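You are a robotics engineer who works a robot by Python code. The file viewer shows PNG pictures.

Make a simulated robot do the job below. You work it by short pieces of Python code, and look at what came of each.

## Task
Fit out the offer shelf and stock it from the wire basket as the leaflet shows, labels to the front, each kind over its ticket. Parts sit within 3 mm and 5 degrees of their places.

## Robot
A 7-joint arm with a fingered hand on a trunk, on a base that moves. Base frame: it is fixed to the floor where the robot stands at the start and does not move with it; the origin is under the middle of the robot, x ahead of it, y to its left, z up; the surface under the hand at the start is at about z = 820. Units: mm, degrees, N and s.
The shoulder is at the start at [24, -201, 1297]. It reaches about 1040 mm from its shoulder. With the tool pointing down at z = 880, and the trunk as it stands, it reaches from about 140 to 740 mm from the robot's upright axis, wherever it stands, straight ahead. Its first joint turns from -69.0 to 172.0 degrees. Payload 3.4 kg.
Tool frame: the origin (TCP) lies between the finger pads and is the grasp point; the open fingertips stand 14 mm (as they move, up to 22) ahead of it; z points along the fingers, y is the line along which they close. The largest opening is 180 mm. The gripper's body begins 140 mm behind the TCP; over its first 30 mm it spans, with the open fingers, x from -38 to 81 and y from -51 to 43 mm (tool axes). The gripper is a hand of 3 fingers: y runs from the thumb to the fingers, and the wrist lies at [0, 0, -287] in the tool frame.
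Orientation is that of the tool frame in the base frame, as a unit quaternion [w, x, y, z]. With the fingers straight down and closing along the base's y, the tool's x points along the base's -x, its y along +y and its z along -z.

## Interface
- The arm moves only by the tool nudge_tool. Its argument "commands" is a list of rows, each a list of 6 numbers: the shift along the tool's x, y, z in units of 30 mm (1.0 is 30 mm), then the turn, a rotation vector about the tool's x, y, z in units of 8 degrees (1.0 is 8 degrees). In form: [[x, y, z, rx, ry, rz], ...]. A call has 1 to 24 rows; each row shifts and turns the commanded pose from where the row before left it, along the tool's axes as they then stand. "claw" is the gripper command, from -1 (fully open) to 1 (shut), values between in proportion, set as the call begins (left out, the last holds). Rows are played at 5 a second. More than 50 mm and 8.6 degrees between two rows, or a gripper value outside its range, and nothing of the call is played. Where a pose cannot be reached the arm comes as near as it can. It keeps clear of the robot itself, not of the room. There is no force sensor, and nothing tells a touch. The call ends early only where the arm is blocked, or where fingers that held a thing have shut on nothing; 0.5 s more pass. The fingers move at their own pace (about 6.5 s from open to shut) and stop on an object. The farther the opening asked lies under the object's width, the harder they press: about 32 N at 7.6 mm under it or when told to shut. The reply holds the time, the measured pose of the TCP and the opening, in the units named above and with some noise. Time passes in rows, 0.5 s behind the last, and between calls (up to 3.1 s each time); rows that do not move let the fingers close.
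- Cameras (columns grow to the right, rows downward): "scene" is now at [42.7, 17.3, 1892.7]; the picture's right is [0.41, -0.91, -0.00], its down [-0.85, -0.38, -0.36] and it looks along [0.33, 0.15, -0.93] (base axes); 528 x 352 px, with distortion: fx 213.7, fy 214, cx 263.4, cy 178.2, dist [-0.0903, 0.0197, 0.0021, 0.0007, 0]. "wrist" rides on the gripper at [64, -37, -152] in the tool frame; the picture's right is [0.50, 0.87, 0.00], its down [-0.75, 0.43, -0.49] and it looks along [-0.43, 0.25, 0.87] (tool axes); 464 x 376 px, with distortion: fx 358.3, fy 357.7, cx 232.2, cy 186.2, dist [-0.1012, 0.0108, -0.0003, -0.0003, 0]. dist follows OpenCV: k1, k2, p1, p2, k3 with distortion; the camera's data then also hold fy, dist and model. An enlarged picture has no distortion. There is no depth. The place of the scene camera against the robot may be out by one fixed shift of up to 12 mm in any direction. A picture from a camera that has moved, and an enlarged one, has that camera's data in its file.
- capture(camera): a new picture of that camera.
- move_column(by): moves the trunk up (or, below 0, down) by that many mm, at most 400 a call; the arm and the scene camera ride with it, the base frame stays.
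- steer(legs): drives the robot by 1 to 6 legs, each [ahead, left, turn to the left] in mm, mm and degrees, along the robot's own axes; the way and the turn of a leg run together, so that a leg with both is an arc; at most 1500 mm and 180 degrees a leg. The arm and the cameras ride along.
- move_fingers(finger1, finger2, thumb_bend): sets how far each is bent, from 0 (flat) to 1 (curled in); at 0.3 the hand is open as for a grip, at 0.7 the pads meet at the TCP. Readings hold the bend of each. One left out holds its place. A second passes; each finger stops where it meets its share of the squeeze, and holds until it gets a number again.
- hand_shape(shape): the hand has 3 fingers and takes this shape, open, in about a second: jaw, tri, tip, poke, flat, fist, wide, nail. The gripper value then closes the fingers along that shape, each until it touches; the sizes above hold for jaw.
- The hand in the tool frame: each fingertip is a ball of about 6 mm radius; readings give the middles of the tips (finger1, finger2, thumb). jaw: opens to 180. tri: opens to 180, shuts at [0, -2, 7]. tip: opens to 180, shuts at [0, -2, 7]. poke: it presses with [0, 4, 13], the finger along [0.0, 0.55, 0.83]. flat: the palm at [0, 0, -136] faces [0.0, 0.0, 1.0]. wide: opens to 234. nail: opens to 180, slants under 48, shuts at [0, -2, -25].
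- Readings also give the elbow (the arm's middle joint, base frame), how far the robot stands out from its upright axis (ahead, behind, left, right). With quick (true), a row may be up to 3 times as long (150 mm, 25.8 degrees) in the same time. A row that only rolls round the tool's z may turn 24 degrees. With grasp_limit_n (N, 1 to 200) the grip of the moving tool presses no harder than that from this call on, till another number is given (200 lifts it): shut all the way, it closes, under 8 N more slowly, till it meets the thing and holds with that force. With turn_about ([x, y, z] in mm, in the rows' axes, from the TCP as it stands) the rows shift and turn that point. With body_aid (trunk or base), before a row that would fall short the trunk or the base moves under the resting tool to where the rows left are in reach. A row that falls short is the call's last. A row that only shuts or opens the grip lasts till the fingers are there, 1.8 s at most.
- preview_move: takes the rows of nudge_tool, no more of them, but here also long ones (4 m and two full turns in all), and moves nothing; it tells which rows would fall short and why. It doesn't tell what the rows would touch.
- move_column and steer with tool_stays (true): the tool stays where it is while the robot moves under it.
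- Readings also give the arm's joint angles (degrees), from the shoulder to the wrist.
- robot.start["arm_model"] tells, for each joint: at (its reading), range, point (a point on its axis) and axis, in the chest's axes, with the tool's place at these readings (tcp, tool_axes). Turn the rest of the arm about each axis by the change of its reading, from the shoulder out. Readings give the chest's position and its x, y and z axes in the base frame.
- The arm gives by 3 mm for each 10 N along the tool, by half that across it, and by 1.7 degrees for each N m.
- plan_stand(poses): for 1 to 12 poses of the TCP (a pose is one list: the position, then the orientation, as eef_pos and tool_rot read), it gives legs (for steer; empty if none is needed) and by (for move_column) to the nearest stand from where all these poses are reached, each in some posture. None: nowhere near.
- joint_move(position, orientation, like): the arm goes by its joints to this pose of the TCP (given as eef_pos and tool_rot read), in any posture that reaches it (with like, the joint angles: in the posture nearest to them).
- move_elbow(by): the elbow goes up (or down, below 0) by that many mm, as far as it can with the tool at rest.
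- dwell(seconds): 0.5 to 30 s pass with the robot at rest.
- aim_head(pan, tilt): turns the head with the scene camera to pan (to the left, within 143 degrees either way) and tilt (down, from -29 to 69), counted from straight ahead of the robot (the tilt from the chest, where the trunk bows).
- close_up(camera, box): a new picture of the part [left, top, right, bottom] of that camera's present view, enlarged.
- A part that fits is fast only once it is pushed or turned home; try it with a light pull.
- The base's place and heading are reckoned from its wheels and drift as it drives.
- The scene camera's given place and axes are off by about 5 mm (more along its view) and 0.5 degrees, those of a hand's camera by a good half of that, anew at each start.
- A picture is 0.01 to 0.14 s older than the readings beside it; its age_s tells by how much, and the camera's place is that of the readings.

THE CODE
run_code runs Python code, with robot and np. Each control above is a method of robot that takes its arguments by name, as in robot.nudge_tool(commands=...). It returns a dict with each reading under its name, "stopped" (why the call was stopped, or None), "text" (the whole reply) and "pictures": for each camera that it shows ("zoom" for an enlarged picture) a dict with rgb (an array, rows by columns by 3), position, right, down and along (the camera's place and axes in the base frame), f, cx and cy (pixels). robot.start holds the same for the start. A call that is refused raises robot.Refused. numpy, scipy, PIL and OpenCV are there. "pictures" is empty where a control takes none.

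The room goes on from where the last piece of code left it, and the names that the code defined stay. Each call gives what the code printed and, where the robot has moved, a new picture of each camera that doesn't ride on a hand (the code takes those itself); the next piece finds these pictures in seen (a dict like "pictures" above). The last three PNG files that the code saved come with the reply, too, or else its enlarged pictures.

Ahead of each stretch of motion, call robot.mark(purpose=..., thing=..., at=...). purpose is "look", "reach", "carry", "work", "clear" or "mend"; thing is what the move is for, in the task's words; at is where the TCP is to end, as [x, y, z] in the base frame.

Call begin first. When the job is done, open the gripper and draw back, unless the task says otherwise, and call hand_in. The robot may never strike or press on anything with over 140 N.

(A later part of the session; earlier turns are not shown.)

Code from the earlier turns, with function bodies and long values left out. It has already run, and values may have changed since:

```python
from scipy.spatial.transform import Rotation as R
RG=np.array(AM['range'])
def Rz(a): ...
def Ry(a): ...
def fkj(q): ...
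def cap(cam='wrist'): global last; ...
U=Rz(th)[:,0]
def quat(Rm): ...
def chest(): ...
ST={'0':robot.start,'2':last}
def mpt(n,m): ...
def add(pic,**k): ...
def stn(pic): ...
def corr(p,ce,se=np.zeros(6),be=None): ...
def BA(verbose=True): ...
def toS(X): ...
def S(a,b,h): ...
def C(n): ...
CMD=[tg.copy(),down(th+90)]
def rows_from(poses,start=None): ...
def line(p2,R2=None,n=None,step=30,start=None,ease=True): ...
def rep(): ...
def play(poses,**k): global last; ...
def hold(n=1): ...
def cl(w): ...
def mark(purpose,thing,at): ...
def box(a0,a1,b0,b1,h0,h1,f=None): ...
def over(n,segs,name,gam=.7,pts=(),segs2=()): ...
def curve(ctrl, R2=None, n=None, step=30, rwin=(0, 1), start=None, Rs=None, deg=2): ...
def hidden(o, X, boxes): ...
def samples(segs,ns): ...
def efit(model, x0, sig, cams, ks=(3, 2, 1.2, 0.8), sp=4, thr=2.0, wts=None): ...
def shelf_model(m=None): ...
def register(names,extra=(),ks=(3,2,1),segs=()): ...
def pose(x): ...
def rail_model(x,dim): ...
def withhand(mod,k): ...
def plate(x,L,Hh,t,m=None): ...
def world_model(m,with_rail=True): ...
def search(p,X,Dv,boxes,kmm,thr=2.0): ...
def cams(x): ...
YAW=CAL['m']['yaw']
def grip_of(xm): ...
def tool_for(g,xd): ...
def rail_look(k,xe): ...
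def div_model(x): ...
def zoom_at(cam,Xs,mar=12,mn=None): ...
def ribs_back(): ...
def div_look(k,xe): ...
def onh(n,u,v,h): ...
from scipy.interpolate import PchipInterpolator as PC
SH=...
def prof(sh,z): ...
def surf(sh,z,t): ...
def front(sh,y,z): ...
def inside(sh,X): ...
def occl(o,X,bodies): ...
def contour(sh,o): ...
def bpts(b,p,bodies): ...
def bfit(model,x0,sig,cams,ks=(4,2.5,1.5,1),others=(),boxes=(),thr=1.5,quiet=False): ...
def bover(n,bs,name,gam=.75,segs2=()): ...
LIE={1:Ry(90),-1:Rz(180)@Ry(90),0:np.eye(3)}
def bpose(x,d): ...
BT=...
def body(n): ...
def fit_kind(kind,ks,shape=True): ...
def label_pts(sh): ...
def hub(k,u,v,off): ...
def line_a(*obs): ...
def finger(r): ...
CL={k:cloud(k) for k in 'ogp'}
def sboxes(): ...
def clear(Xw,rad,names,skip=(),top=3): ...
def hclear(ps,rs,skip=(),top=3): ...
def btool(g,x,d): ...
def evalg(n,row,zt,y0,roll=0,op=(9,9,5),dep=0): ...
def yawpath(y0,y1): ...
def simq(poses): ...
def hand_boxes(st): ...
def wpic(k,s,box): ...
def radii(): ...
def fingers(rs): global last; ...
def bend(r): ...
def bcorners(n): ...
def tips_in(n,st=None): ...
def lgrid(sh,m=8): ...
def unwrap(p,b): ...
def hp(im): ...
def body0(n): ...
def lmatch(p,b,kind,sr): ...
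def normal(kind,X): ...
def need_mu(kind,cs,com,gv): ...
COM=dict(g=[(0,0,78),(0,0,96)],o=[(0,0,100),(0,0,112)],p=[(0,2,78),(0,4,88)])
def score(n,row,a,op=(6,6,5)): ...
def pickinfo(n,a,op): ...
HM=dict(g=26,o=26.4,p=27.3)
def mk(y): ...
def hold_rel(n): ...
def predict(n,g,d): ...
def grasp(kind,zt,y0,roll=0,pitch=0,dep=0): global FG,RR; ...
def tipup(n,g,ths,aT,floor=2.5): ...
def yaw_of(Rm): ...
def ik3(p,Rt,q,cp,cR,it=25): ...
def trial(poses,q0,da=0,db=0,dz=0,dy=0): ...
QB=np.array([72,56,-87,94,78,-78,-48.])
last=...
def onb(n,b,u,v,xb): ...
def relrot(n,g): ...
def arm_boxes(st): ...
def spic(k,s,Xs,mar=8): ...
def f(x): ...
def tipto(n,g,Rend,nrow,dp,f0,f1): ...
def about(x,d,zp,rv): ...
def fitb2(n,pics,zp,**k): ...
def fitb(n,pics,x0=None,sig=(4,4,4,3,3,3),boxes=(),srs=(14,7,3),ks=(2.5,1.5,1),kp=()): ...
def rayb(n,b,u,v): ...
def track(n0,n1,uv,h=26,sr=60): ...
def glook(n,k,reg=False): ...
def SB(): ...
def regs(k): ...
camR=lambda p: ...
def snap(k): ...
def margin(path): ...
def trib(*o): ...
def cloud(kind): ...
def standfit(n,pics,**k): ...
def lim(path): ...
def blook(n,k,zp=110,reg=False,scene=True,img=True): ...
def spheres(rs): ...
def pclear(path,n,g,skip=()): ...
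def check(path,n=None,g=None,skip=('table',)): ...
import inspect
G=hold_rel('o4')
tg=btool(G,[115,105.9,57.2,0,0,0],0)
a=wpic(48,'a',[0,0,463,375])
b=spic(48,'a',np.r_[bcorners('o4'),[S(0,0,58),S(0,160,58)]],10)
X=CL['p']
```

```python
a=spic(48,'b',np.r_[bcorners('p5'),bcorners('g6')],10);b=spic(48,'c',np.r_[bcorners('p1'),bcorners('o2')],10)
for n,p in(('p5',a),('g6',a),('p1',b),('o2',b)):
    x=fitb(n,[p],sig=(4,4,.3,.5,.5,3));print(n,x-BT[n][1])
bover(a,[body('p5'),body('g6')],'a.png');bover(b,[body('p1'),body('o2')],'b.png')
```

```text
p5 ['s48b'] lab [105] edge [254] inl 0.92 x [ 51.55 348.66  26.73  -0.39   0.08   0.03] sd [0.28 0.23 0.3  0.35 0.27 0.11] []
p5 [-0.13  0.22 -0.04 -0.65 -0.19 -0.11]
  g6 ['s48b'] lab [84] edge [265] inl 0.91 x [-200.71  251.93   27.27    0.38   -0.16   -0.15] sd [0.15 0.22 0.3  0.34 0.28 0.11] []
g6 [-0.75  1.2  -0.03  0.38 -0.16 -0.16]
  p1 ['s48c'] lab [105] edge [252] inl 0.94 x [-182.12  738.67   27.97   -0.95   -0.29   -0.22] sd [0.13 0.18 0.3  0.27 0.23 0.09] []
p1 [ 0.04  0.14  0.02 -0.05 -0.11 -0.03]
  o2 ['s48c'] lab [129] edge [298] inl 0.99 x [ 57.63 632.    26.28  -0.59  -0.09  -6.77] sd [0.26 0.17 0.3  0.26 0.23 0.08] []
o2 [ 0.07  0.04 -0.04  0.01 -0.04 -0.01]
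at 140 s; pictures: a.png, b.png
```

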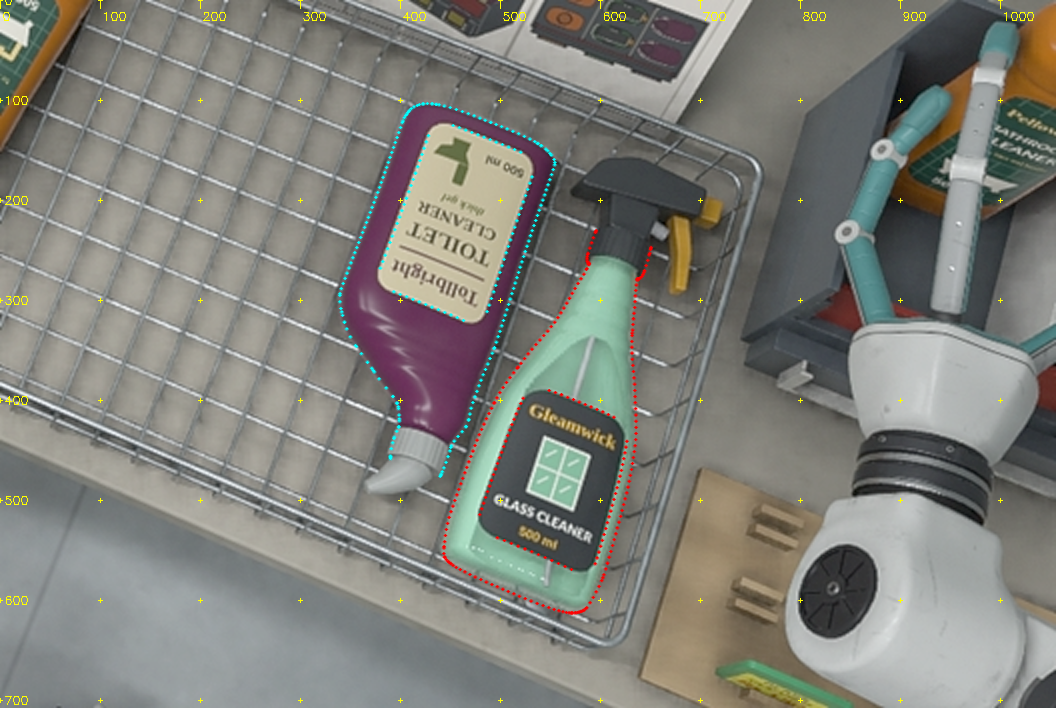

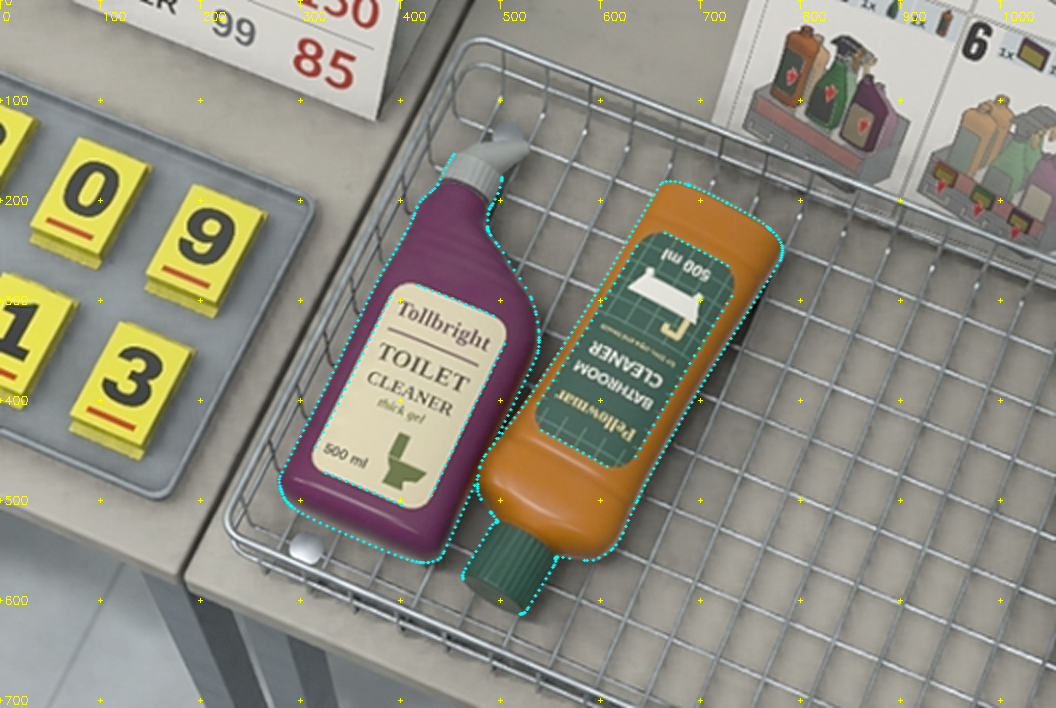

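```python
BT['p5'][1]=np.array([51.6,348.6,26.8,0,0,0.05]);BT['g6'][1]=np.array([-200.4,251.6,27.3,0,0,-.1])
X=CL['g'];print([(z,float(X[np.abs(X[:,2]-z)<1.5,1].min().round(1))) for z in range(90,260,10)])
res=[]
for zt in(108,111,114,117):
  for y0 in(34,36,38):
    for roll in(-3,0,3,6):
        a=(zt,y0,roll,0,-6);r=grasp('p',*a)
        if r is None:continue
        g,rs,cs=r
        mu=max(need_mu('p',cs,np.array(c),[1,0,0]) for c in COM['p']);mu45=max(need_mu('p',cs,np.array(c),[.64,0,-.77]) for c in COM['p']);mu2=need_mu('p',cs,np.array(COM['p'][0]),[0,0,-1])
        c1=hclear(btool(g,[115,-108,58.1,0,0,0],0),rs+[6,6,0],skip=['p5'],top=2)
        c2=hclear(btool(g,BT['p5'][1],-1),rs+[8,8,2.5],skip=['p5'],top=1)
        res.append((round(mu,2),round(mu45,2),round(mu2,2),a[:3],rs.tolist(),cs[:,2].round(0).tolist(),c1,c2))
for r in sorted(res):print(*r)
```

```text
[(90, -40.5), (100, -39.2), (110, -37.2), (120, -34.4), (130, -31.3), (140, -27.9), (150, -24.3), (160, -21.3), (170, -19.2), (180, -17.5), (190, -15.3), (200, -40.0), (210, -40.0), (220, -40.0), (230, -38.0), (240, -38.0), (250, -47.0)]
0.25 0.25 0.21 (108, 34, 6) [32.0, 27.5, 84.5] [134.0, 86.0, 100.0] [(1.0, 'wallR', 'f20'), (9.7, 'g3', 'th2')] [(13.2, 'g6', 'th2')]
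0.28 0.24 0.19 (108, 36, 6) [29.5, 24.0, 87.0] [132.0, 88.0, 100.0] [(2.7, 'wallR', 'f20'), (9.5, 'g3', 'th2')] [(13.1, 'g6', 'th2')]
0.29 0.27 0.24 (111, 34, 6) [30.0, 27.5, 85.0] [136.0, 88.0, 102.0] [(2.7, 'wallR', 'f20'), (9.7, 'g3', 'th2')] [(11.7, 'g6', 'th2')]
0.29 0.3 0.26 (108, 34, 3) [30.5, 29.5, 84.5] [134.0, 84.0, 104.0] [(-1.6, 'wallR', 'f20'), (7.2, 'rail', 'f20')] [(11.2, 'g6', 'th2')]
0.31 0.26 0.2 (111, 36, 6) [28.0, 24.0, 87.0] [134.0, 92.0, 102.0] [(4.3, 'wallR', 'f20'), (9.9, 'g3', 'th2')] [(12.0, 'g6', 'th2')]
0.31 0.29 0.22 (108, 36, 3) [28.5, 26.0, 86.5] [132.0, 86.0, 104.0] [(0.0, 'wallR', 'f20'), (8.8, 'rail', 'f20')] [(11.5, 'g6', 'th2')]
0.31 0.31 0.27 (111, 34, 3) [29.0, 29.5, 84.5] [134.0, 86.0, 106.0] [(-0.1, 'wallR', 'f20'), (9.8, 'rail', 'f20')] [(10.2, 'g6', 'th2')]
0.32 0.24 0.17 (108, 38, 6) [27.0, 20.5, 89.5] [132.0, 92.0, 98.0] [(4.3, 'wallR', 'f20'), (9.3, 'g3', 'th2')] [(12.7, 'g6', 'th2')]
0.33 0.3 0.24 (114, 34, 6) [28.5, 27.5, 85.0] [138.0, 92.0, 106.0] [(4.5, 'wallR', 'f20'), (10.2, 'g3', 'th2')] [(10.7, 'g6', 'th2')]
0.33 0.33 0.26 (108, 34, 0) [29.5, 32.0, 84.5] [132.0, 80.0, 108.0] [(-4.3, 'wallR', 'f20'), (4.4, 'rail', 'f20')] [(9.6, 'g6', 'th2')]
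0.34 0.3 0.23 (111, 36, 3) [26.5, 26.0, 86.5] [132.0, 90.0, 106.0] [(1.6, 'wallR', 'f20'), (10.8, 'g3', 'th2')] [(10.5, 'g6', 'th2')]
0.34 0.31 0.22 (108, 36, 0) [27.0, 28.0, 86.5] [130.0, 84.0, 108.0] [(-2.6, 'wallR', 'f20'), (6.1, 'rail', 'f20')] [(9.8, 'g6', 'th2')]
0.35 0.29 0.22 (114, 36, 6) [26.0, 24.5, 87.0] [136.0, 94.0, 106.0] [(6.1, 'wallR', 'f20'), (10.4, 'g3', 'th2')] [(11.0, 'g6', 'th2')]
0.36 0.27 0.2 (111, 38, 6) [25.5, 21.0, 89.5] [132.0, 94.0, 102.0] [(5.9, 'wallR', 'f20'), (9.7, 'g3', 'th2')] [(11.7, 'g6', 'th2')]
0.36 0.28 0.2 (108, 38, 3) [26.0, 22.5, 89.0] [130.0, 90.0, 104.0] [(1.7, 'wallR', 'f20'), (10.1, 'g3', 'th2')] [(11.2, 'g6', 'th2')]
0.36 0.31 0.24 (117, 34, 6) [26.5, 27.5, 85.0] [138.0, 94.0, 108.0] [(6.3, 'wallR', 'f20'), (10.7, 'g3', 'th2')] [(9.6, 'g6', 'th2')]
0.36 0.32 0.18 (108, 36, -3) [25.5, 31.0, 87.0] [128.0, 80.0, 112.0] [(-5.3, 'wallR', 'f20'), (3.2, 'rail', 'f20')] [(7.9, 'g6', 'th2')]
0.36 0.34 0.3 (114, 34, 3) [27.5, 29.5, 84.5] [136.0, 90.0, 110.0] [(1.5, 'wallR', 'f20'), (11.1, 'g3', 'th2')] [(9.2, 'g6', 'th2')]
0.36 0.35 0.24 (108, 34, -3) [28.5, 35.5, 84.5] [130.0, 76.0, 112.0] [(-7.0, 'wallR', 'f20'), (1.6, 'rail', 'f20')] [(8.2, 'g6', 'th2')]
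0.37 0.31 0.18 (108, 38, 0) [24.5, 24.5, 89.0] [128.0, 86.0, 108.0] [(-0.9, 'wallR', 'f20'), (7.7, 'rail', 'f20')] [(9.4, 'g6', 'th2')]
0.37 0.38 0.33 (111, 34, 0) [28.0, 32.0, 84.5] [134.0, 84.0, 112.0] [(-3.0, 'wallR', 'f20'), (7.1, 'rail', 'f20')] [(8.6, 'g6', 'th2')]
0.38 0.31 0.24 (111, 38, 3) [24.5, 22.5, 89.0] [132.0, 92.0, 106.0] [(3.3, 'wallR', 'f20'), (10.6, 'g3', 'th2')] [(10.1, 'g6', 'th2')]
0.38 0.34 0.28 (114, 36, 3) [25.0, 26.0, 87.0] [134.0, 92.0, 110.0] [(3.2, 'wallR', 'f20'), (10.9, 'g3', 'th2')] [(9.1, 'g6', 'th2')]
0.38 0.36 0.32 (117, 34, 3) [25.5, 30.0, 84.5] [138.0, 92.0, 112.0] [(3.2, 'wallR', 'f20'), (11.8, 'g3', 'th2')] [(8.2, 'g6', 'th2')]
0.39 0.29 0.2 (114, 38, 6) [24.0, 21.0, 89.5] [134.0, 98.0, 104.0] [(7.7, 'wallR', 'f20'), (10.2, 'g3', 'th2')] [(10.6, 'g6', 'th2')]
0.39 0.31 0.15 (108, 38, -3) [23.0, 27.0, 89.0] [126.0, 84.0, 112.0] [(-3.5, 'wallR', 'f20'), (4.9, 'rail', 'f20')] [(7.9, 'g6', 'th2')]
0.39 0.31 0.2 (117, 36, 6) [24.0, 24.5, 87.0] [136.0, 98.0, 108.0] [(7.9, 'wallR', 'f20'), (10.9, 'g3', 'th2')] [(10.0, 'g6', 'th2')]
0.39 0.37 0.31 (111, 36, 0) [25.5, 28.5, 86.5] [132.0, 86.0, 112.0] [(-1.2, 'wallR', 'f20'), (8.6, 'rail', 'f20')] [(8.8, 'g6', 'th2')]
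0.4 0.4 0.36 (114, 34, 0) [26.5, 32.5, 84.5] [134.0, 86.0, 114.0] [(-1.5, 'wallR', 'f20'), (9.8, 'rail', 'f20')] [(7.6, 'g6', 'th2')]
0.41 0.35 0.26 (117, 36, 3) [23.5, 26.0, 87.0] [136.0, 96.0, 112.0] [(4.8, 'wallR', 'f20'), (11.6, 'g3', 'th2')] [(8.1, 'g6', 'th2')]
0.41 0.42 0.33 (111, 34, -3) [27.0, 35.5, 84.5] [132.0, 80.0, 116.0] [(-5.9, 'wallR', 'f20'), (4.4, 'rail', 'f20')] [(7.2, 'g6', 'th2')]
0.42 0.36 0.25 (111, 38, 0) [23.5, 24.5, 89.0] [130.0, 90.0, 112.0] [(0.5, 'wallR', 'f20'), (10.2, 'rail', 'f20')] [(8.4, 'g6', 'th2')]
0.42 0.38 0.32 (114, 36, 0) [24.0, 28.5, 86.5] [132.0, 90.0, 114.0] [(0.2, 'wallR', 'f20'), (11.3, 'rail', 'f20')] [(7.9, 'g6', 'th2')]
0.42 0.39 0.28 (111, 36, -3) [24.5, 31.0, 87.0] [130.0, 84.0, 116.0] [(-4.1, 'wallR', 'f20'), (5.9, 'rail', 'f20')] [(7.0, 'g6', 'th2')]
0.44 0.32 0.23 (117, 38, 6) [22.0, 21.0, 89.5] [134.0, 100.0, 108.0] [(9.5, 'wallR', 'f20'), (10.7, 'g3', 'th2')] [(9.6, 'g6', 'th2')]
0.44 0.34 0.26 (114, 38, 3) [23.0, 22.5, 89.0] [132.0, 96.0, 110.0] [(4.9, 'wallR', 'f20'), (11.2, 'g3', 'th2')] [(9.1, 'g6', 'th2')]
0.44 0.44 0.42 (117, 34, 0) [24.5, 32.5, 84.5] [136.0, 88.0, 118.0] [(0.1, 'wallR', 'f20'), (12.2, 'rail', 'f20')] [(6.7, 'g6', 'th2')]
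0.45 0.37 0.23 (111, 38, -3) [22.0, 26.5, 89.5] [128.0, 88.0, 116.0] [(-2.3, 'wallR', 'f20'), (7.7, 'rail', 'f20')] [(6.5, 'g6', 'th2')]
0.45 0.38 0.33 (114, 38, 0) [22.0, 24.5, 89.0] [132.0, 92.0, 114.0] [(2.0, 'wallR', 'f20'), (12.1, 'g3', 'th2')] [(7.4, 'g6', 'th2')]
0.45 0.43 0.36 (114, 36, -3) [23.5, 31.5, 87.0] [132.0, 86.0, 118.0] [(-2.7, 'wallR', 'f20'), (8.6, 'rail', 'f20')] [(6.1, 'g6', 'th2')]
0.45 0.46 0.42 (114, 34, -3) [25.5, 35.5, 84.5] [134.0, 82.0, 118.0] [(-4.4, 'wallR', 'f20'), (6.9, 'rail', 'f20')] [(6.3, 'g6', 'th2')]
0.46 0.36 0.29 (117, 38, 3) [21.5, 22.5, 89.0] [134.0, 98.0, 112.0] [(6.5, 'wallR', 'f20'), (11.8, 'g3', 'th2')] [(8.1, 'g6', 'th2')]
0.46 0.42 0.38 (117, 36, 0) [22.5, 28.5, 86.5] [134.0, 92.0, 118.0] [(1.8, 'wallR', 'f20'), (13.0, 'g3', 'th2')] [(6.9, 'g6', 'th2')]
0.48 0.42 0.32 (114, 38, -3) [21.0, 27.0, 89.5] [130.0, 90.0, 118.0] [(-1.0, 'wallR', 'f20'), (10.3, 'rail', 'f20')] [(5.6, 'g6', 'th2')]
0.49 0.49 0.46 (117, 34, -3) [24.0, 35.5, 84.5] [134.0, 86.0, 122.0] [(-3.0, 'wallR', 'f20'), (9.4, 'rail', 'f20')] [(5.5, 'g6', 'th2')]
0.5 0.48 0.44 (117, 36, -3) [22.0, 31.0, 87.0] [134.0, 90.0, 122.0] [(-1.3, 'wallR', 'f20'), (11.2, 'rail', 'f20')] [(5.2, 'g6', 'th2')]
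0.51 0.42 0.34 (117, 38, 0) [20.5, 24.5, 89.0] [132.0, 96.0, 118.0] [(3.5, 'wallR', 'f20'), (12.8, 'g3', 'th2')] [(6.5, 'g6', 'th2')]
0.54 0.46 0.4 (117, 38, -3) [20.0, 27.0, 89.5] [132.0, 94.0, 122.0] [(0.4, 'wallR', 'f20'), (12.9, 'rail', 'f20')] [(4.7, 'g6', 'th2')]
at 140 s; pictures: none, as the robot has not moved
```

```python
GP=(109,34,6,0,-6)
g,rs,pk=pickinfo('p5',GP,np.array([8,8,2.5]))
print(toS(pk[0]),RG)
def bR(turn,tilt):  # bottle rotation: top heading 'turn' (0 = away), raised by tilt
    return Rz(YAW+turn)@Ry(-tilt)@LIE[1]
def bat(g,Rm,a,b,low,zc=110):
    p=S(a,b,0)-Rm@[0,0,zc];p[2]=S(0,0,low)[2]-(CL[KIND]@Rm.T)[:,2].min();return p+Rm@g[0],Rm@g[1]
KIND='p'
print(np.round(bR(180,0)-body('p5')[1],2))
for sg in(1,-1):
    ps=[bat(g,bR(sg*t,ti),a,b,lo) for t,ti,a,b,lo in[(180,0,-58,349,3),(140,0,-62,410,5),(90,10,-65,440,5),(45,30,-65,430,5),(10,50,-65,410,10),(0,75,-65,350,100),(0,90,-60,100,130),(0,90,-30,-106,130),(0,90,60,-106,110),(0,90,115,-108,58)]]
    print(sg);print(trial(ps,QB))
print(last['joint angles'])
```

```text
[31.5 27.5 85. ] [[(4.7, 'p5', 'f12'), (16.5, 'table', 'f12')], [(2.9, 'p5', 'f22'), (16.5, 'table', 'f22')], [(-0.5, 'p5', 'th2'), (12.5, 'g6', 'th2')]]
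[-57.43 382.5   33.3 ] [[ -66.  170.]
 [ -23.  147.]
 [-147.  147.]
 [   2.  144.]
 [-164.  164.]
 [-115.  115.]
 [-172.  172.]]
[[-0. -0. -0.]
 [ 0. -0.  0.]
 [ 0.  0.  0.]]
1
[[  59.   41.  -97.  110.   57.  -73.  -21.    0.   34. -234.   83.  439.]
 [  55.   33.  -91.  104.   56.  -79.   19.    0.   36. -221.  127.  409.]
 [  48.   38.  -78.  106.   58.  -76.   60.    0.   38. -254.  101.  391.]
 [  26.   53.  -66.  123.   32.  -56.  107.    0.   21. -376.   22.  380.]
 [  -6.   44.  -52.  125.  -24.  -56.  150.    0.   19. -512.   61.  311.]
 [ -29.   37.  -29.  124.  -65.  -41.  171.    0.    1. -628.   95.  312.]
 [ -45.   73.  -12.  102.  -97.  -54.  172.  388.    0. -562.  -54.  497.]
 [ -37.   84.  -19.   74. -105.  -58.  172.  567.    0. -507.  -70.  545.]
 [   5.   75.  -45.   60. -120.  -48.  172.  617.    0. -469.  -54.  485.]
 [  30.   64.  -70.   40. -121.  -51.  172.  649.    0. -394.  -21.  437.]]
-1
[[  59.   41.  -97.  110.   57.  -73.  -21.    0.   34. -234.   83.  439.]
 [  63.   35. -104.  112.   57.  -73.  -51.    0.   32. -208.  113.  445.]
 [  71.   27. -113.  113.   61.  -79.  -92.    0.   31. -167.  159.  478.]
 [  77.   22. -130.  123.   42.  -91. -114.    0.   17. -146.  190.  504.]
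 [  72.   32. -145.  127.   -5.  -95. -134.    0.    2. -186.  122.  478.]
 [  63.   53. -142.  126.  -48.  -95. -146.    0.    5. -290.   15.  471.]
 [  65.   83. -138.  102.  -81.  -75. -113.    0.    9. -450.  -68.  555.]
 [  64.   85. -131.   70.  -94.  -67.  -78.    0.   16. -460.  -70.  561.]
 [  61.   74. -126.   57.  -91.  -63.  -74.    0.   21. -396.  -52.  524.]
 [  51.   60. -123.   35.  -88.  -63.  -65.    0.   24. -341.   -8.  455.]]
[59.3, 62.2, -123.7, 84.0, -68.5, -64.2, 73.3]
at 140 s; pictures: none, as the robot has not moved
```

```python
p0=toS(CMD[0])
pre=(pk[0]+[0,0,62],pk[1])
A=[(S(*(p0+d)),CMD[1].copy()) for d in([-3,3.5,3],[-14,5,7],[-34,6,12])]
B=curve([S(10,140,205),S(-55,260,205),S(-57,382,170),pre[0]],pre[1],step=34,rwin=(0.04,.9),start=A[-1])
path=A+B
print(check(path))
for ps in path:print(toS(ps[0]).round(0),hclear(ps,None,top=2))
print(simq(path))
```

```text
rows 19 lim (np.float64(27.8), np.float64(7.7)) preview True joints (np.float64(0.0), array([94., 66., 25.,  4., 93., 40., 99.])) (2.0, 'wallL', 'f10')
True
[101. 129. 179.] [(2.0, 'wallL', 'f10'), (2.7, 'o4', 'f12')]
[ 90. 130. 183.] [(6.0, 'wallL', 'f10'), (6.3, 'o4', 'th2')]
[ 70. 131. 188.] [(12.0, 'wallL', 'f11'), (17.8, 'o4', 'th2')]
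[ 52. 135. 192.] [(20.9, 'wallL', 'f11'), (31.0, 'o4', 'th2')]
[ 31. 144. 198.] [(33.7, 'wallL', 'f11'), (45.7, 'rail', 'f11')]
[ 11. 157. 202.] [(48.6, 'wallL', 'f12'), (60.9, 'rail', 'f12')]
[ -5. 174. 204.] [(62.7, 'wallL', 'f12'), (74.3, 'rail', 'f12')]
[-18. 192. 205.] [(76.6, 'wallL', 'f12'), (87.6, 'rail', 'f12')]
[-29. 212. 205.] [(79.6, 'wallL', 'th2'), (90.8, 'rail', 'th2')]
[-38. 233. 204.] [(79.0, 'wallL', 'th2'), (92.2, 'rail', 'th2')]
[-45. 254. 202.] [(81.4, 'wallL', 'th2'), (94.4, 'rail', 'th2')]
[-51. 275. 198.] [(87.7, 'wallL', 'th2'), (99.8, 'rail', 'th2')]
[-54. 298. 194.] [(97.2, 'wallL', 'th2'), (108.1, 'rail', 'th2')]
[-56. 320. 188.] [(109.4, 'wallL', 'th2'), (118.7, 'rail', 'th2')]
[-56. 343. 178.] [(108.4, 'p5', 'f12'), (122.6, 'wallL', 'th2')]
[-57. 362. 162.] [(95.2, 'p5', 'f12'), (105.3, 'g6', 'th2')]
[-57. 376. 138.] [(75.1, 'p5', 'th2'), (86.2, 'g6', 'th2')]
[-57. 381. 114.] [(51.1, 'p5', 'th2'), (67.7, 'g6', 'th2')]
[-57. 383.  95.] [(32.5, 'p5', 'th2'), (53.1, 'g6', 'th2')]
[[  58.   62. -122.   84.  -69.  -64.   73.    0.  339. -310. 1304.]
 [  57.   64. -121.   86.  -70.  -64.   72.    0.  331. -315. 1306.]
 [  56.   66. -120.   89.  -71.  -65.   71.    0.  318. -324. 1310.]
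 [  54.   68. -119.   93.  -71.  -65.   69.    0.  306. -332. 1315.]
 [  55.   72. -119.  100.  -69.  -62.   63.    0.  287. -344. 1330.]
 [  55.   76. -118.  107.  -65.  -57.   57.    0.  269. -355. 1344.]
 [  55.   79. -117.  115.  -58.  -53.   48.    0.  256. -361. 1356.]
 [  56.   81. -116.  122.  -47.  -50.   37.    0.  248. -365. 1363.]
 [  58.   81. -116.  128.  -33.  -50.   24.    0.  249. -365. 1366.]
 [  60.   80. -115.  134.  -17.  -53.   12.    0.  259. -362. 1365.]
 [  64.   77. -113.  138.   -1.  -58.    2.    0.  280. -354. 1362.]
 [  67.   72. -111.  140.   15.  -64.   -4.    0.  309. -342. 1359.]
 [  71.   67. -109.  140.   29.  -69.   -7.    0.  343. -324. 1359.]
 [  74.   61. -106.  137.   43.  -72.   -9.    0.  377. -301. 1360.]
 [  76.   56. -105.  133.   54.  -74.  -11.    0.  408. -274. 1359.]
 [  76.   50. -104.  127.   62.  -75.  -14.    0.  433. -247. 1355.]
 [  75.   46. -103.  121.   67.  -75.  -16.    0.  450. -223. 1345.]
 [  73.   44. -104.  118.   66.  -74.  -17.    0.  453. -214. 1332.]
 [  71.   43. -104.  117.   65.  -73.  -17.    0.  452. -209. 1321.]]
at 140 s; pictures: scene
```

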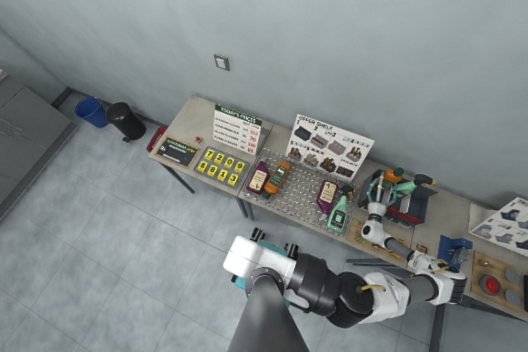

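```python
B=curve([S(20,140,200),S(-15,260,190),S(-50,382,155),pre[0]],pre[1],step=34,rwin=(0.04,.9),start=A[-1])
path=A+B
if check(path):
    mark('reach','purple toilet cleaner',pk[0])
    play(path)
    fingers(rs+[9,9,3.5])
    snap(49);a=wpic(49,'a',[0,0,463,375]);b=spic(49,'a',bcorners('p5'),10);c=spic(49,'b',np.r_[bcorners('o4'),bcorners('g3'),[S(0,0,58),S(0,160,58)]],10);regs(49)
    x=fitb('p5',[a,b],sig=(3,3,.5,.5,.5,2));bover(a,[body('p5'),body('g6')],'a.png')
    BT['o4'][1]=standfit('o4',[c]);bover(c,[body('o4'),body('g3')],'b.png')
```

```text
rows 18 lim (np.float64(26.9), np.float64(8.1)) preview True joints (np.float64(0.0), array([91., 66., 25.,  9., 93., 42., 99.])) (2.0, 'wallL', 'f10')
t 144.6 stopped None pos [579.1 116.4 917.6] S [-56.84 383.21  96.35] err [0.52 0.76 1.05] rot err [ 0.11  0.01 -0.  ] w 75.6 bend [0.58, 0.46, 0.41] tips [[29.4, 16.0, 8.2], [-52.4, 30.1, 8.3], [0.4, -69.6, 8.4]] q [82.6, 40.2, -118.2, 117.6, 67.8, -64.3, -12.3]
t 145.4 stopped None pos [579.1 116.2 917.5] S [-56.85 383.01  96.25] err [0.52 0.56 0.95] rot err [ 0.11  0.01 -0.  ] w 100.4 bend [0.55, 0.56, 0.32] tips [[35.6, 20.1, 7.8], [-32.5, 18.6, 7.8], [0.0, -89.4, 8.7]] q [82.6, 40.3, -118.2, 117.6, 67.7, -64.3, -12.3]
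   radii [40.88 37.45 89.4 ] asked [40.5 36.5 88.5]
  n [65] med px 0.04 x [-0.04  0.06 -0.01  0.01  0.01  0.  ] sd [0.94 0.91 0.97 0.06 0.05 0.08]
  p5 ['w49a', 's49a'] lab [105, 28] edge [196, 72] inl 0.92 x [ 52.15 347.23  25.92  -0.01  -0.57  -0.19] sd [0.16 0.13 0.2  0.2  0.16 0.07] []
  o4 ['s49b'] lab [100] edge [155] inl 0.99 x [115.1  107.34  58.1   -0.     0.01   0.46] sd [0.13 0.14 0.05 0.03 0.03 0.32] []
  o4 ['s49b'] lab [100] edge [155] inl 0.98 x [115.1  107.34  58.1    0.     0.01   0.46] sd [0.13 0.14 0.05 0.03 0.03 0.32] []
at 145 s; pictures: scene, a.png, b.png
```

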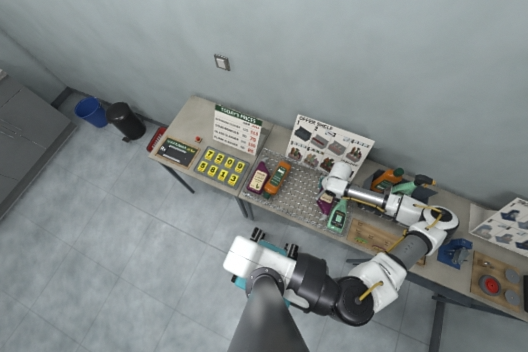

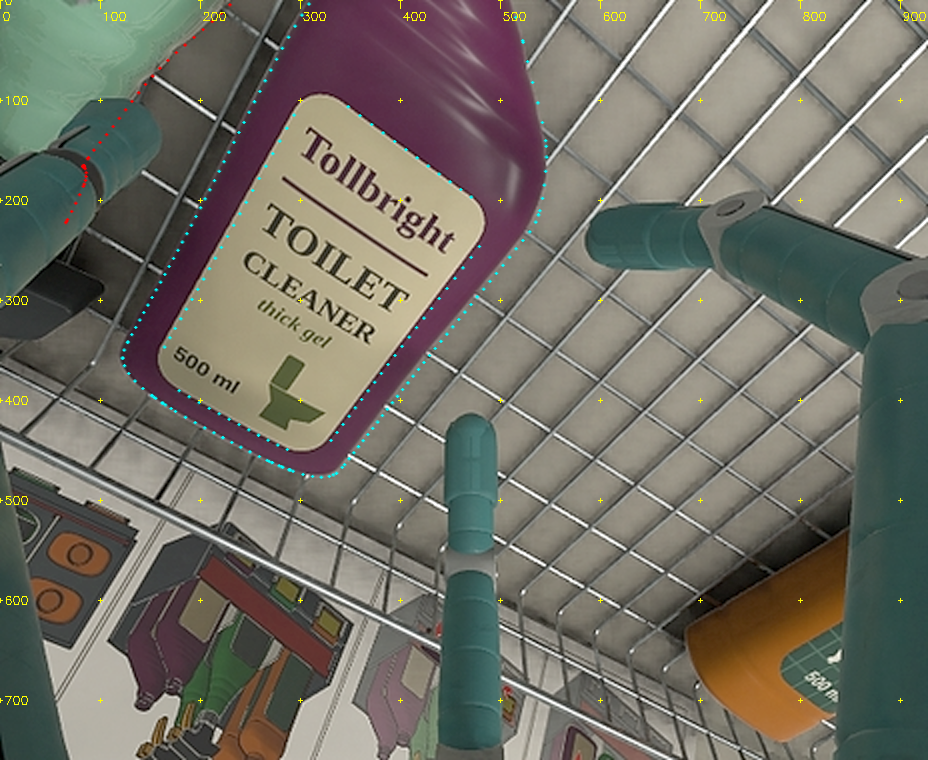

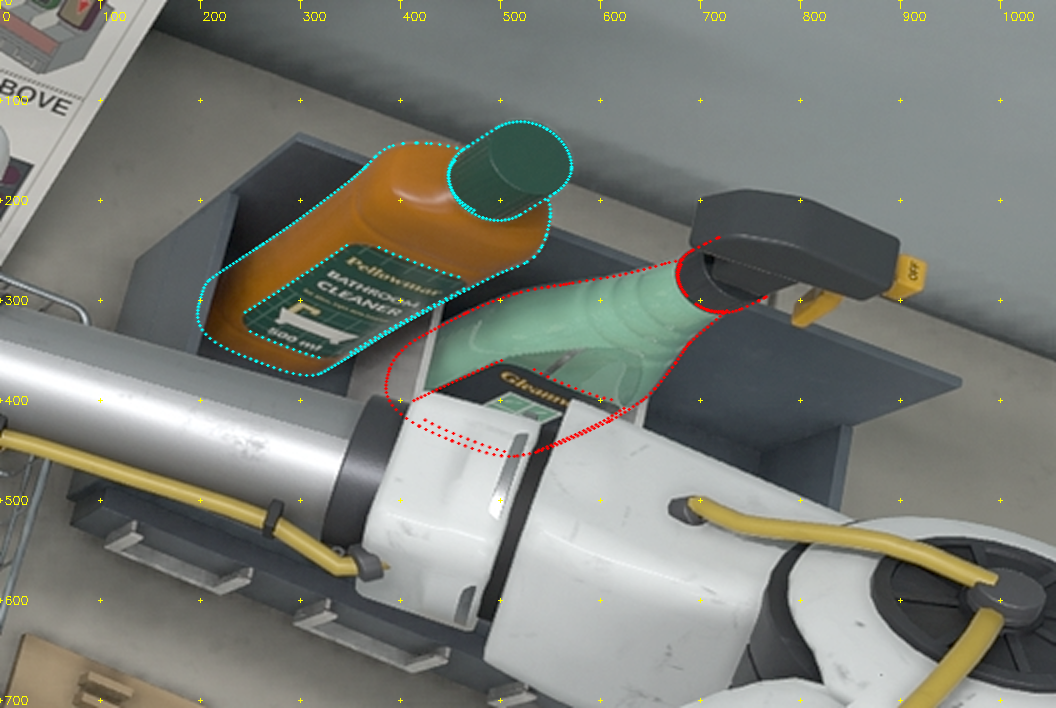

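```python
BT['p5'][1]=np.array([52,347.6,26.5,0,0,-.1])
g,rs,pk=pickinfo('p5',(109,34,6,0,-6),np.array([9,9,4]))
pk=(pk[0]-[0,0,.8],pk[1])
path=line(*pk,n=4);print([hclear(p,None,top=2) for p in path])
play(path)
fingers(rs-[3,3,12])
blook('p5',50,scene=False)
```

```text
[31.5 27.5 85. ] [[(5.5, 'p5', 'f12'), (16.5, 'table', 'f12')], [(3.5, 'p5', 'f22'), (16.5, 'table', 'f22')], [(0.8, 'p5', 'th2'), (10.7, 'g6', 'th2')]]
[[(26.7, 'p5', 'th2'), (34.2, 'g6', 'th2')], [(12.0, 'p5', 'th2'), (20.6, 'g6', 'th2')], [(3.2, 'p5', 'th2'), (11.8, 'g6', 'th2')], [(1.0, 'p5', 'th2'), (10.3, 'g6', 'th2')]]
t 146.8 stopped None pos [579.4 118.1 854.6] S [-56.37 384.88  33.35] err [0.27 3.13 0.85] rot err [0.11 0.01 0.15] w 100.4 bend [0.55, 0.56, 0.32] tips [[35.6, 20.1, 7.8], [-32.5, 18.6, 7.8], [0.0, -89.4, 8.7]] q [76.9, 37.3, -120.6, 110.9, 63.1, -59.5, -12.3]
t 148.4 stopped None pos [579.7 116.4 854. ] S [-56.24 383.16  32.75] err [0.57 1.43 0.25] rot err [0.44 0.16 0.15] w 86.5 bend [0.6, 0.62, 0.39] tips [[26.1, 14.5, 7.6], [-20.9, 13.3, 8.3], [-0.6, -84.5, 4.5]] q [76.8, 37.6, -120.6, 111.0, 63.0, -59.1, -12.4]
   radii [29.86 24.77 84.5 ] asked [28.5 24.5 73. ]
  p5 ['w50a'] lab [105] edge [94] inl 0.98 x [ 52.01 347.05  25.81  -0.37   0.1   -0.14] sd [0.15 0.16 0.19 0.22 0.14 0.07] []
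  p5 ['w50a'] lab [105] edge [94] inl 0.98 x [ 52.   347.05  25.81  -0.37   0.1   -0.15] sd [0.15 0.16 0.19 0.22 0.14 0.07] []
tips in bottle [[0.4, -47.5, 135.9], [1.1, -51.4, 89.0], [-1.3, 48.1, 98.6]] dist [4.62 6.08 2.7 ]
at 148 s; pictures: scene, a.png
```

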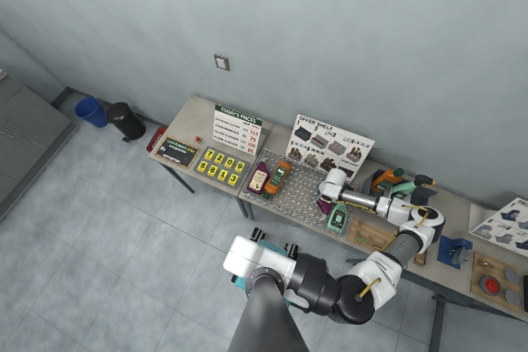

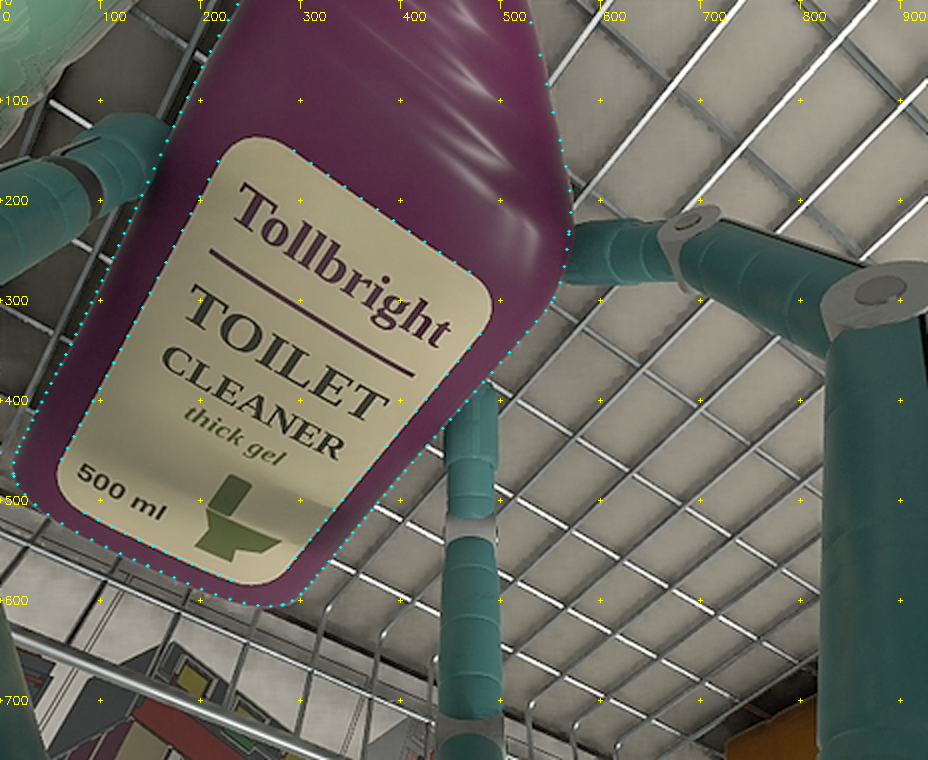

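```python
print(last['text'][:1500]); print([(r,round(bend(r),3)) for r in(24.5,28.5,51,58.6,73,84.5,89)])
for k in ST:
    s=ST[k]
    if 'fingertips' in s and int(k)>=30:
        tp=np.array(s['fingertips']);loc=np.array([Rz(an).T@t for an,t in zip((30,150,-90),tp)])
        print(k,[v for kk,v in s.items() if 'bend' in kk],loc.round(1).tolist())
```

```text
time_s: 148.4
eef_pos: [579.7, 116.4, 854.0]
tool_rot: [-0.001, -0.101, 0.995, 0.004]
width: 86.5
shape: fingers
bend: [0.6, 0.62, 0.39]
fingertips: [[26.1, 14.5, 7.6], [-20.9, 13.3, 8.3], [-0.6, -84.5, 4.5]]
joint angles: [76.8, 37.6, -120.6, 111.0, 63.0, -59.1, -12.4]
elbow: [479.1, -178.9, 1336.0]
trunk travel left (down, up): [-533.0, 10.0]
robot x, y, heading: [109.6, 205.0, 5.5]
stands out: [522.0, 290.0, 265.0, 500.0]
chest position: [113.4, 197.4, 1426.0]
chest axes: [[0.9957, 0.0922, -0.0029], [-0.0922, 0.9957, 0.004], [0.0033, -0.0037, 1.0]]
head pan, tilt: [24.0, 68.8]
[(24.5, 0.622), (28.5, 0.604), (51, 0.504), (58.6, 0.471), (73, 0.407), (84.5, 0.356), (89, 0.336)]
30 [[0.65, 0.63, 0.45]] [[16.8, -1.9, 7.8], [22.2, -2.4, 6.4], [67.9, 0.1, 6.2]]
31 [[0.59, 0.56, 0.39]] [[31.0, -0.9, 6.3], [37.0, -0.2, 6.4], [76.0, 0.4, 6.5]]
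32 [[0.54, 0.59, 0.56]] [[41.5, -0.2, 7.0], [30.9, -0.7, 7.1], [38.6, 0.2, 7.2]]
33 [[0.54, 0.59, 0.56]] [[41.5, -0.2, 7.0], [30.9, -0.7, 7.1], [38.6, 0.2, 7.2]]
34 [[0.63, 0.65, 0.62]] [[23.3, -0.3, 7.7], [18.8, -1.7, 7.3], [28.0, -0.3, 9.3]]
35 [[0.63, 0.62, 0.62]] [[22.2, 1.7, 7.1], [23.4, 9.3, 8.3], [30.4, -0.5, 9.1]]
36 [[0.6, 0.64, 0.63]] [[27.7, -4.7, 7.0], [20.6, 5.5, 7.4], [27.2, 0.5, 9.7]]
37 [[0.6, 0.64, 0.63]] [[29.5, -4.9, 7.4], [19.5, 5.7, 8.9], [27.2, 0.5, 9.7]]
38 [[0.6, 0.64, 0.63]] [[30.0, -7.2, 6.9], [19.3, 6.0, 7.8], [27.2, 0.5, 9.7]]
39 [[0.6, 0.64, 0.63]] [[30.0, -7.2, 6.9], [19.3, 6.0, 7.8], [27.2, 0.5, 9.7]]
40 [[0.6, 0.64, 0.63]] [[30.0, -7.2, 6.9], [19.3, 6.0, 7.8], [27.2, 0.5, 9.7]]
41 [[0.53, 0.65, 0.5]] [[45.4, -6.4, 6.9], [17.6, 4.9, 5.6], [52.8, 0.3, 7.8]]
42 [[0.56, 0.43, 0.44]] [[37.7, -0.4, 7.3], [67.2, 0.4, 8.1], [65.1, -0.4, 6.5]]
43 [[0.6, 0.49, 0.48]] [[28.0, 5.4, 7.9], [53.4, 3.3, 7.4], [58.3, 0.2, 6.7]]
44 [[0.61, 0.49, 0.48]] [[27.2, 6.3, 7.8], [54.5, 4.3, 7.8], [58.6, -0.4, 7.2]]
45 [[0.61, 0.49, 0.48]] [[27.2, 6.3, 7.8], [54.5, 4.3, 7.8], [58.6, -0.4, 7.2]]
46 [[0.61, 0.49, 0.48]] [[28.4, 4.5, 8.8], [53.3, 4.1, 8.4], [58.6, -0.4, 7.2]]
47 [[0.61, 0.49, 0.48]] [[28.4, 4.5, 8.8], [53.3, 4.1, 8.4], [58.6, -0.4, 7.2]]
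48 [[0.6, 0.46, 0.41]] [[29.3, 5.4, 7.1], [61.5, 5.4, 7.7], [72.9, 0.6, 7.0]]
49 [[0.55, 0.56, 0.32]] [[40.9, -0.4, 7.8], [37.4, 0.1, 7.8], [89.4, -0.0, 8.7]]
50 [[0.6, 0.62, 0.39]] [[29.9, -0.5, 7.6], [24.7, -1.1, 8.3], [84.5, -0.6, 4.5]]
at 148 s; pictures: none, as the robot has not moved
```

```python
fingers([26.5,22,66])
blook('p5',51,scene=False,img=False)
tp=np.array(last['fingertips']);print(np.array([Rz(an).T@t for an,t in zip((30,150,-90),tp)]).round(1))
```

```text
t 149.3 stopped None pos [579.1 116.8 855.9] S [-56.8  383.61  34.65] err [-0.03  1.83  2.15] rot err [0.32 0.26 0.26] w 84.6 bend [0.6, 0.61, 0.39] tips [[24.9, 14.9, 9.2], [-21.6, 14.6, 8.5], [0.0, -82.4, 5.4]] q [76.9, 37.5, -120.5, 110.9, 63.2, -59.2, -12.6]
   radii [29.02 26.07 82.4 ] asked [26.5, 22, 66]
  p5 ['w51a'] lab [105] edge [91] inl 1.0 x [ 53.59 349.87  26.51  -1.01   0.21  -0.83] sd [0.13 0.15 0.19 0.21 0.13 0.07] []
  p5 ['w51a'] lab [105] edge [91] inl 1.0 x [ 53.6  349.88  26.51  -1.01   0.21  -0.83] sd [0.13 0.15 0.19 0.21 0.13 0.07] []
tips in bottle [[0.6, -44.0, 137.4], [-0.2, -49.3, 91.2], [-1.0, 49.7, 100.9]] dist [2.29 3.96 4.23]
[[29.   0.5  9.2]
 [26.  -1.8  8.5]
 [82.4 -0.   5.4]]
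at 149 s; pictures: scene, 479_zoom.png
```

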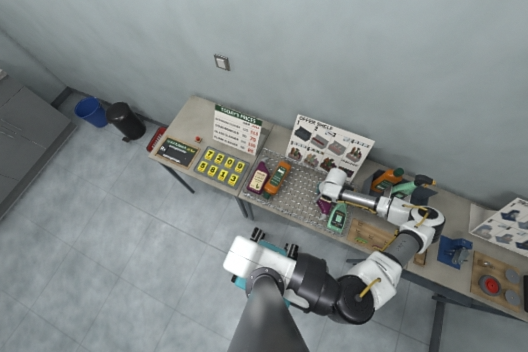

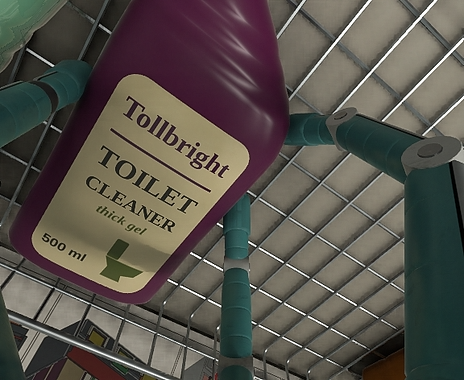

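```python
BT['p5'][1]=np.array([53,348.5,25.5,-.8,.2,-.7]);G=hold_rel('p5')
def keypath(G,keys,step=26,dang=6.8):
    K=np.array(keys,float);f=PC(np.arange(len(K)),K);ts=np.linspace(0,len(K)-1,200)
    mkp=lambda k:bat(G,bR(k[0],k[1]),*k[2:5])
    ps=[mkp(f(t)) for t in ts];c=np.r_[0,np.cumsum([max(np.linalg.norm(a[0]-b[0])/step,np.degrees(R.from_matrix(a[1].T@b[1]).magnitude())/dang) for a,b in zip(ps,ps[1:])])]
    n=int(np.ceil(c[-1]));u=np.arange(1,n+1)/n;u=.6*u+.4*(3*u*u-2*u**3)
    return [mkp(f(np.interp(x*c[-1],c,ts))) for x in u]
K1=[(-180.7,0,-57,349.5,1),(-177,0,-58,366,8),(-162,0,-60,396,11)]
K2=[(-162,0,-60,396,11),(-130,1,-62,432,10),(-90,6,-62,446,8),(-50,22,-58,448,7),(-15,48,-45,450,7)]
p1_=keypath(G,K1,step=14);p2_=keypath(G,K2)
for ps in p1_+p2_:print(toS(ps[0]).round(0),pclear([ps],'p5',G,('table',)))
print(check(p1_+p2_,'p5',G));print(simq(p1_+p2_)[::3])
```

```text
[-59. 391.  39.] ((19.0, 'g6'), (20.9, 'table', 'th2'))
[-62. 405.  42.] ((26.2, 'rimB'), (24.0, 'table', 'th2'))
[-67. 418.  43.] ((24.6, 'rimB'), (25.4, 'table', 'th2'))
[-70. 426.  44.] ((24.5, 'rimB'), (25.8, 'table', 'th2'))
[-73. 432.  44.] ((25.1, 'rimB'), (25.8, 'table', 'th2'))
[-76. 438.  44.] ((24.8, 'g6'), (25.8, 'table', 'th2'))
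[-79. 444.  44.] ((23.4, 'g6'), (25.9, 'table', 'th2'))
[-82. 448.  44.] ((21.9, 'g6'), (26.1, 'table', 'th2'))
[-85. 451.  44.] ((20.5, 'g6'), (26.3, 'table', 'th2'))
[-87. 453.  45.] ((19.9, 'g6'), (26.5, 'table', 'th2'))
[-89. 453.  45.] ((20.9, 'g6'), (27.0, 'table', 'th2'))
[-91. 453.  46.] ((24.5, 'g6'), (27.9, 'table', 'th2'))
[-93. 451.  47.] ((29.4, 'g6'), (29.0, 'table', 'th2'))
[-93. 450.  49.] ((33.9, 'g6'), (30.4, 'table', 'th2'))
[-94. 447.  51.] ((41.0, 'g6'), (32.2, 'table', 'th2'))
[-94. 443.  54.] ((47.3, 'o2'), (34.9, 'table', 'th2'))
[-92. 440.  58.] ((46.8, 'o2'), (38.1, 'table', 'f22'))
[-91. 437.  63.] ((48.4, 'o2'), (41.9, 'table', 'f22'))
[-88. 433.  68.] ((51.3, 'o2'), (46.0, 'table', 'f22'))
[-86. 431.  73.] ((53.1, 'rimB'), (50.2, 'table', 'f22'))
[-83. 428.  78.] ((57.1, 'rimF'), (54.4, 'table', 'f22'))
[-79. 427.  83.] ((56.0, 'rimF'), (58.5, 'table', 'f22'))
[-76. 425.  88.] ((57.1, 'rimF'), (62.6, 'table', 'f22'))
[-72. 424.  93.] ((60.0, 'rimF'), (66.4, 'table', 'f22'))
[-68. 423.  97.] ((63.6, 'rimF'), (69.8, 'table', 'f22'))
[-64. 422. 101.] ((68.1, 'rimF'), (72.8, 'table', 'f22'))
[-61. 421. 104.] ((73.1, 'rimF'), (74.7, 'rimF', 'f20'))
[-58. 421. 107.] ((78.4, 'rimF'), (75.5, 'rimF', 'f20'))
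rows 28 lim (np.float64(14.7), np.float64(8.0)) preview True joints (np.float64(0.0), array([87., 40.,  0., 18., 99., 19., 49.])) ((19.0, 'g6'), (20.9, 'table', 'th2'))
True
[[  76.   38. -120.  111.   63.  -59.  -14.    0.  476. -180. 1336.]
 [  76.   34. -119.  113.   63.  -61.  -27.    0.  486. -158. 1331.]
 [  76.   32. -119.  113.   63.  -62.  -39.    0.  491. -146. 1327.]
 [  76.   31. -119.  113.   63.  -63.  -57.    0.  496. -135. 1328.]
 [  78.   29. -120.  113.   65.  -65.  -77.    0.  502. -123. 1335.]
 [  79.   26. -123.  114.   64.  -69.  -96.    0.  509. -108. 1344.]
 [  82.   22. -127.  117.   58.  -76. -109.    0.  518.  -83. 1354.]
 [  83.   19. -133.  122.   46.  -83. -116.    0.  523.  -64. 1358.]
 [  82.   17. -141.  125.   30.  -90. -120.    0.  524.  -55. 1351.]
 [  80.   18. -147.  125.   14.  -96. -123.    0.  518.  -61. 1332.]]
at 149 s; pictures: scene
```

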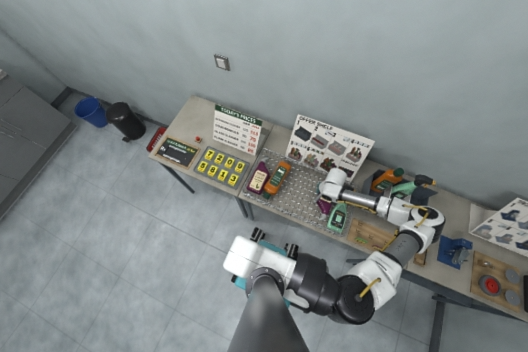

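```python
mark('carry','purple toilet cleaner',btool(G,[115,-107,58,0,0,0],0)[0])
play(p1_);predict('p5',G,-1);blook('p5',52,scene=False);relrot('p5',G)
```

```text
t 151.3 stopped None pos [562.  159.3 866.1] S [-69.71 427.56  44.85] err [0.34 1.43 1.09] rot err [-0.1   0.29  0.24] w 84.6 bend [0.61, 0.62, 0.39] tips [[24.7, 13.1, 9.2], [-21.9, 11.8, 9.3], [-0.5, -83.6, 5.1]] q [78.5, 33.0, -121.4, 112.8, 63.8, -59.9, -25.5]
  predicted [ 44.62 429.99  36.68  -0.    -0.    18.  ]
  p5 ['w52a'] lab [105] edge [87] inl 0.97 x [ 47.18 426.19  26.51  -3.63   5.14  16.84] sd [0.19 0.19 0.2  0.24 0.14 0.08] []
  p5 ['w52a'] lab [105] edge [87] inl 0.97 x [ 47.16 426.17  26.49  -3.65   5.16  16.83] sd [0.19 0.19 0.2  0.23 0.14 0.08] []
tips in bottle [[2.0, -44.7, 138.1], [-2.7, -49.8, 92.0], [0.1, 47.7, 99.9]] dist [3.3  4.42 2.21]
  turned in hand (bottle axes x back,y left,z up) [ 1.15 -5.65  2.79] TCP in bottle [ -7.86 -33.4  113.54] lowest 1.2
at 151 s; pictures: scene, a.png
```

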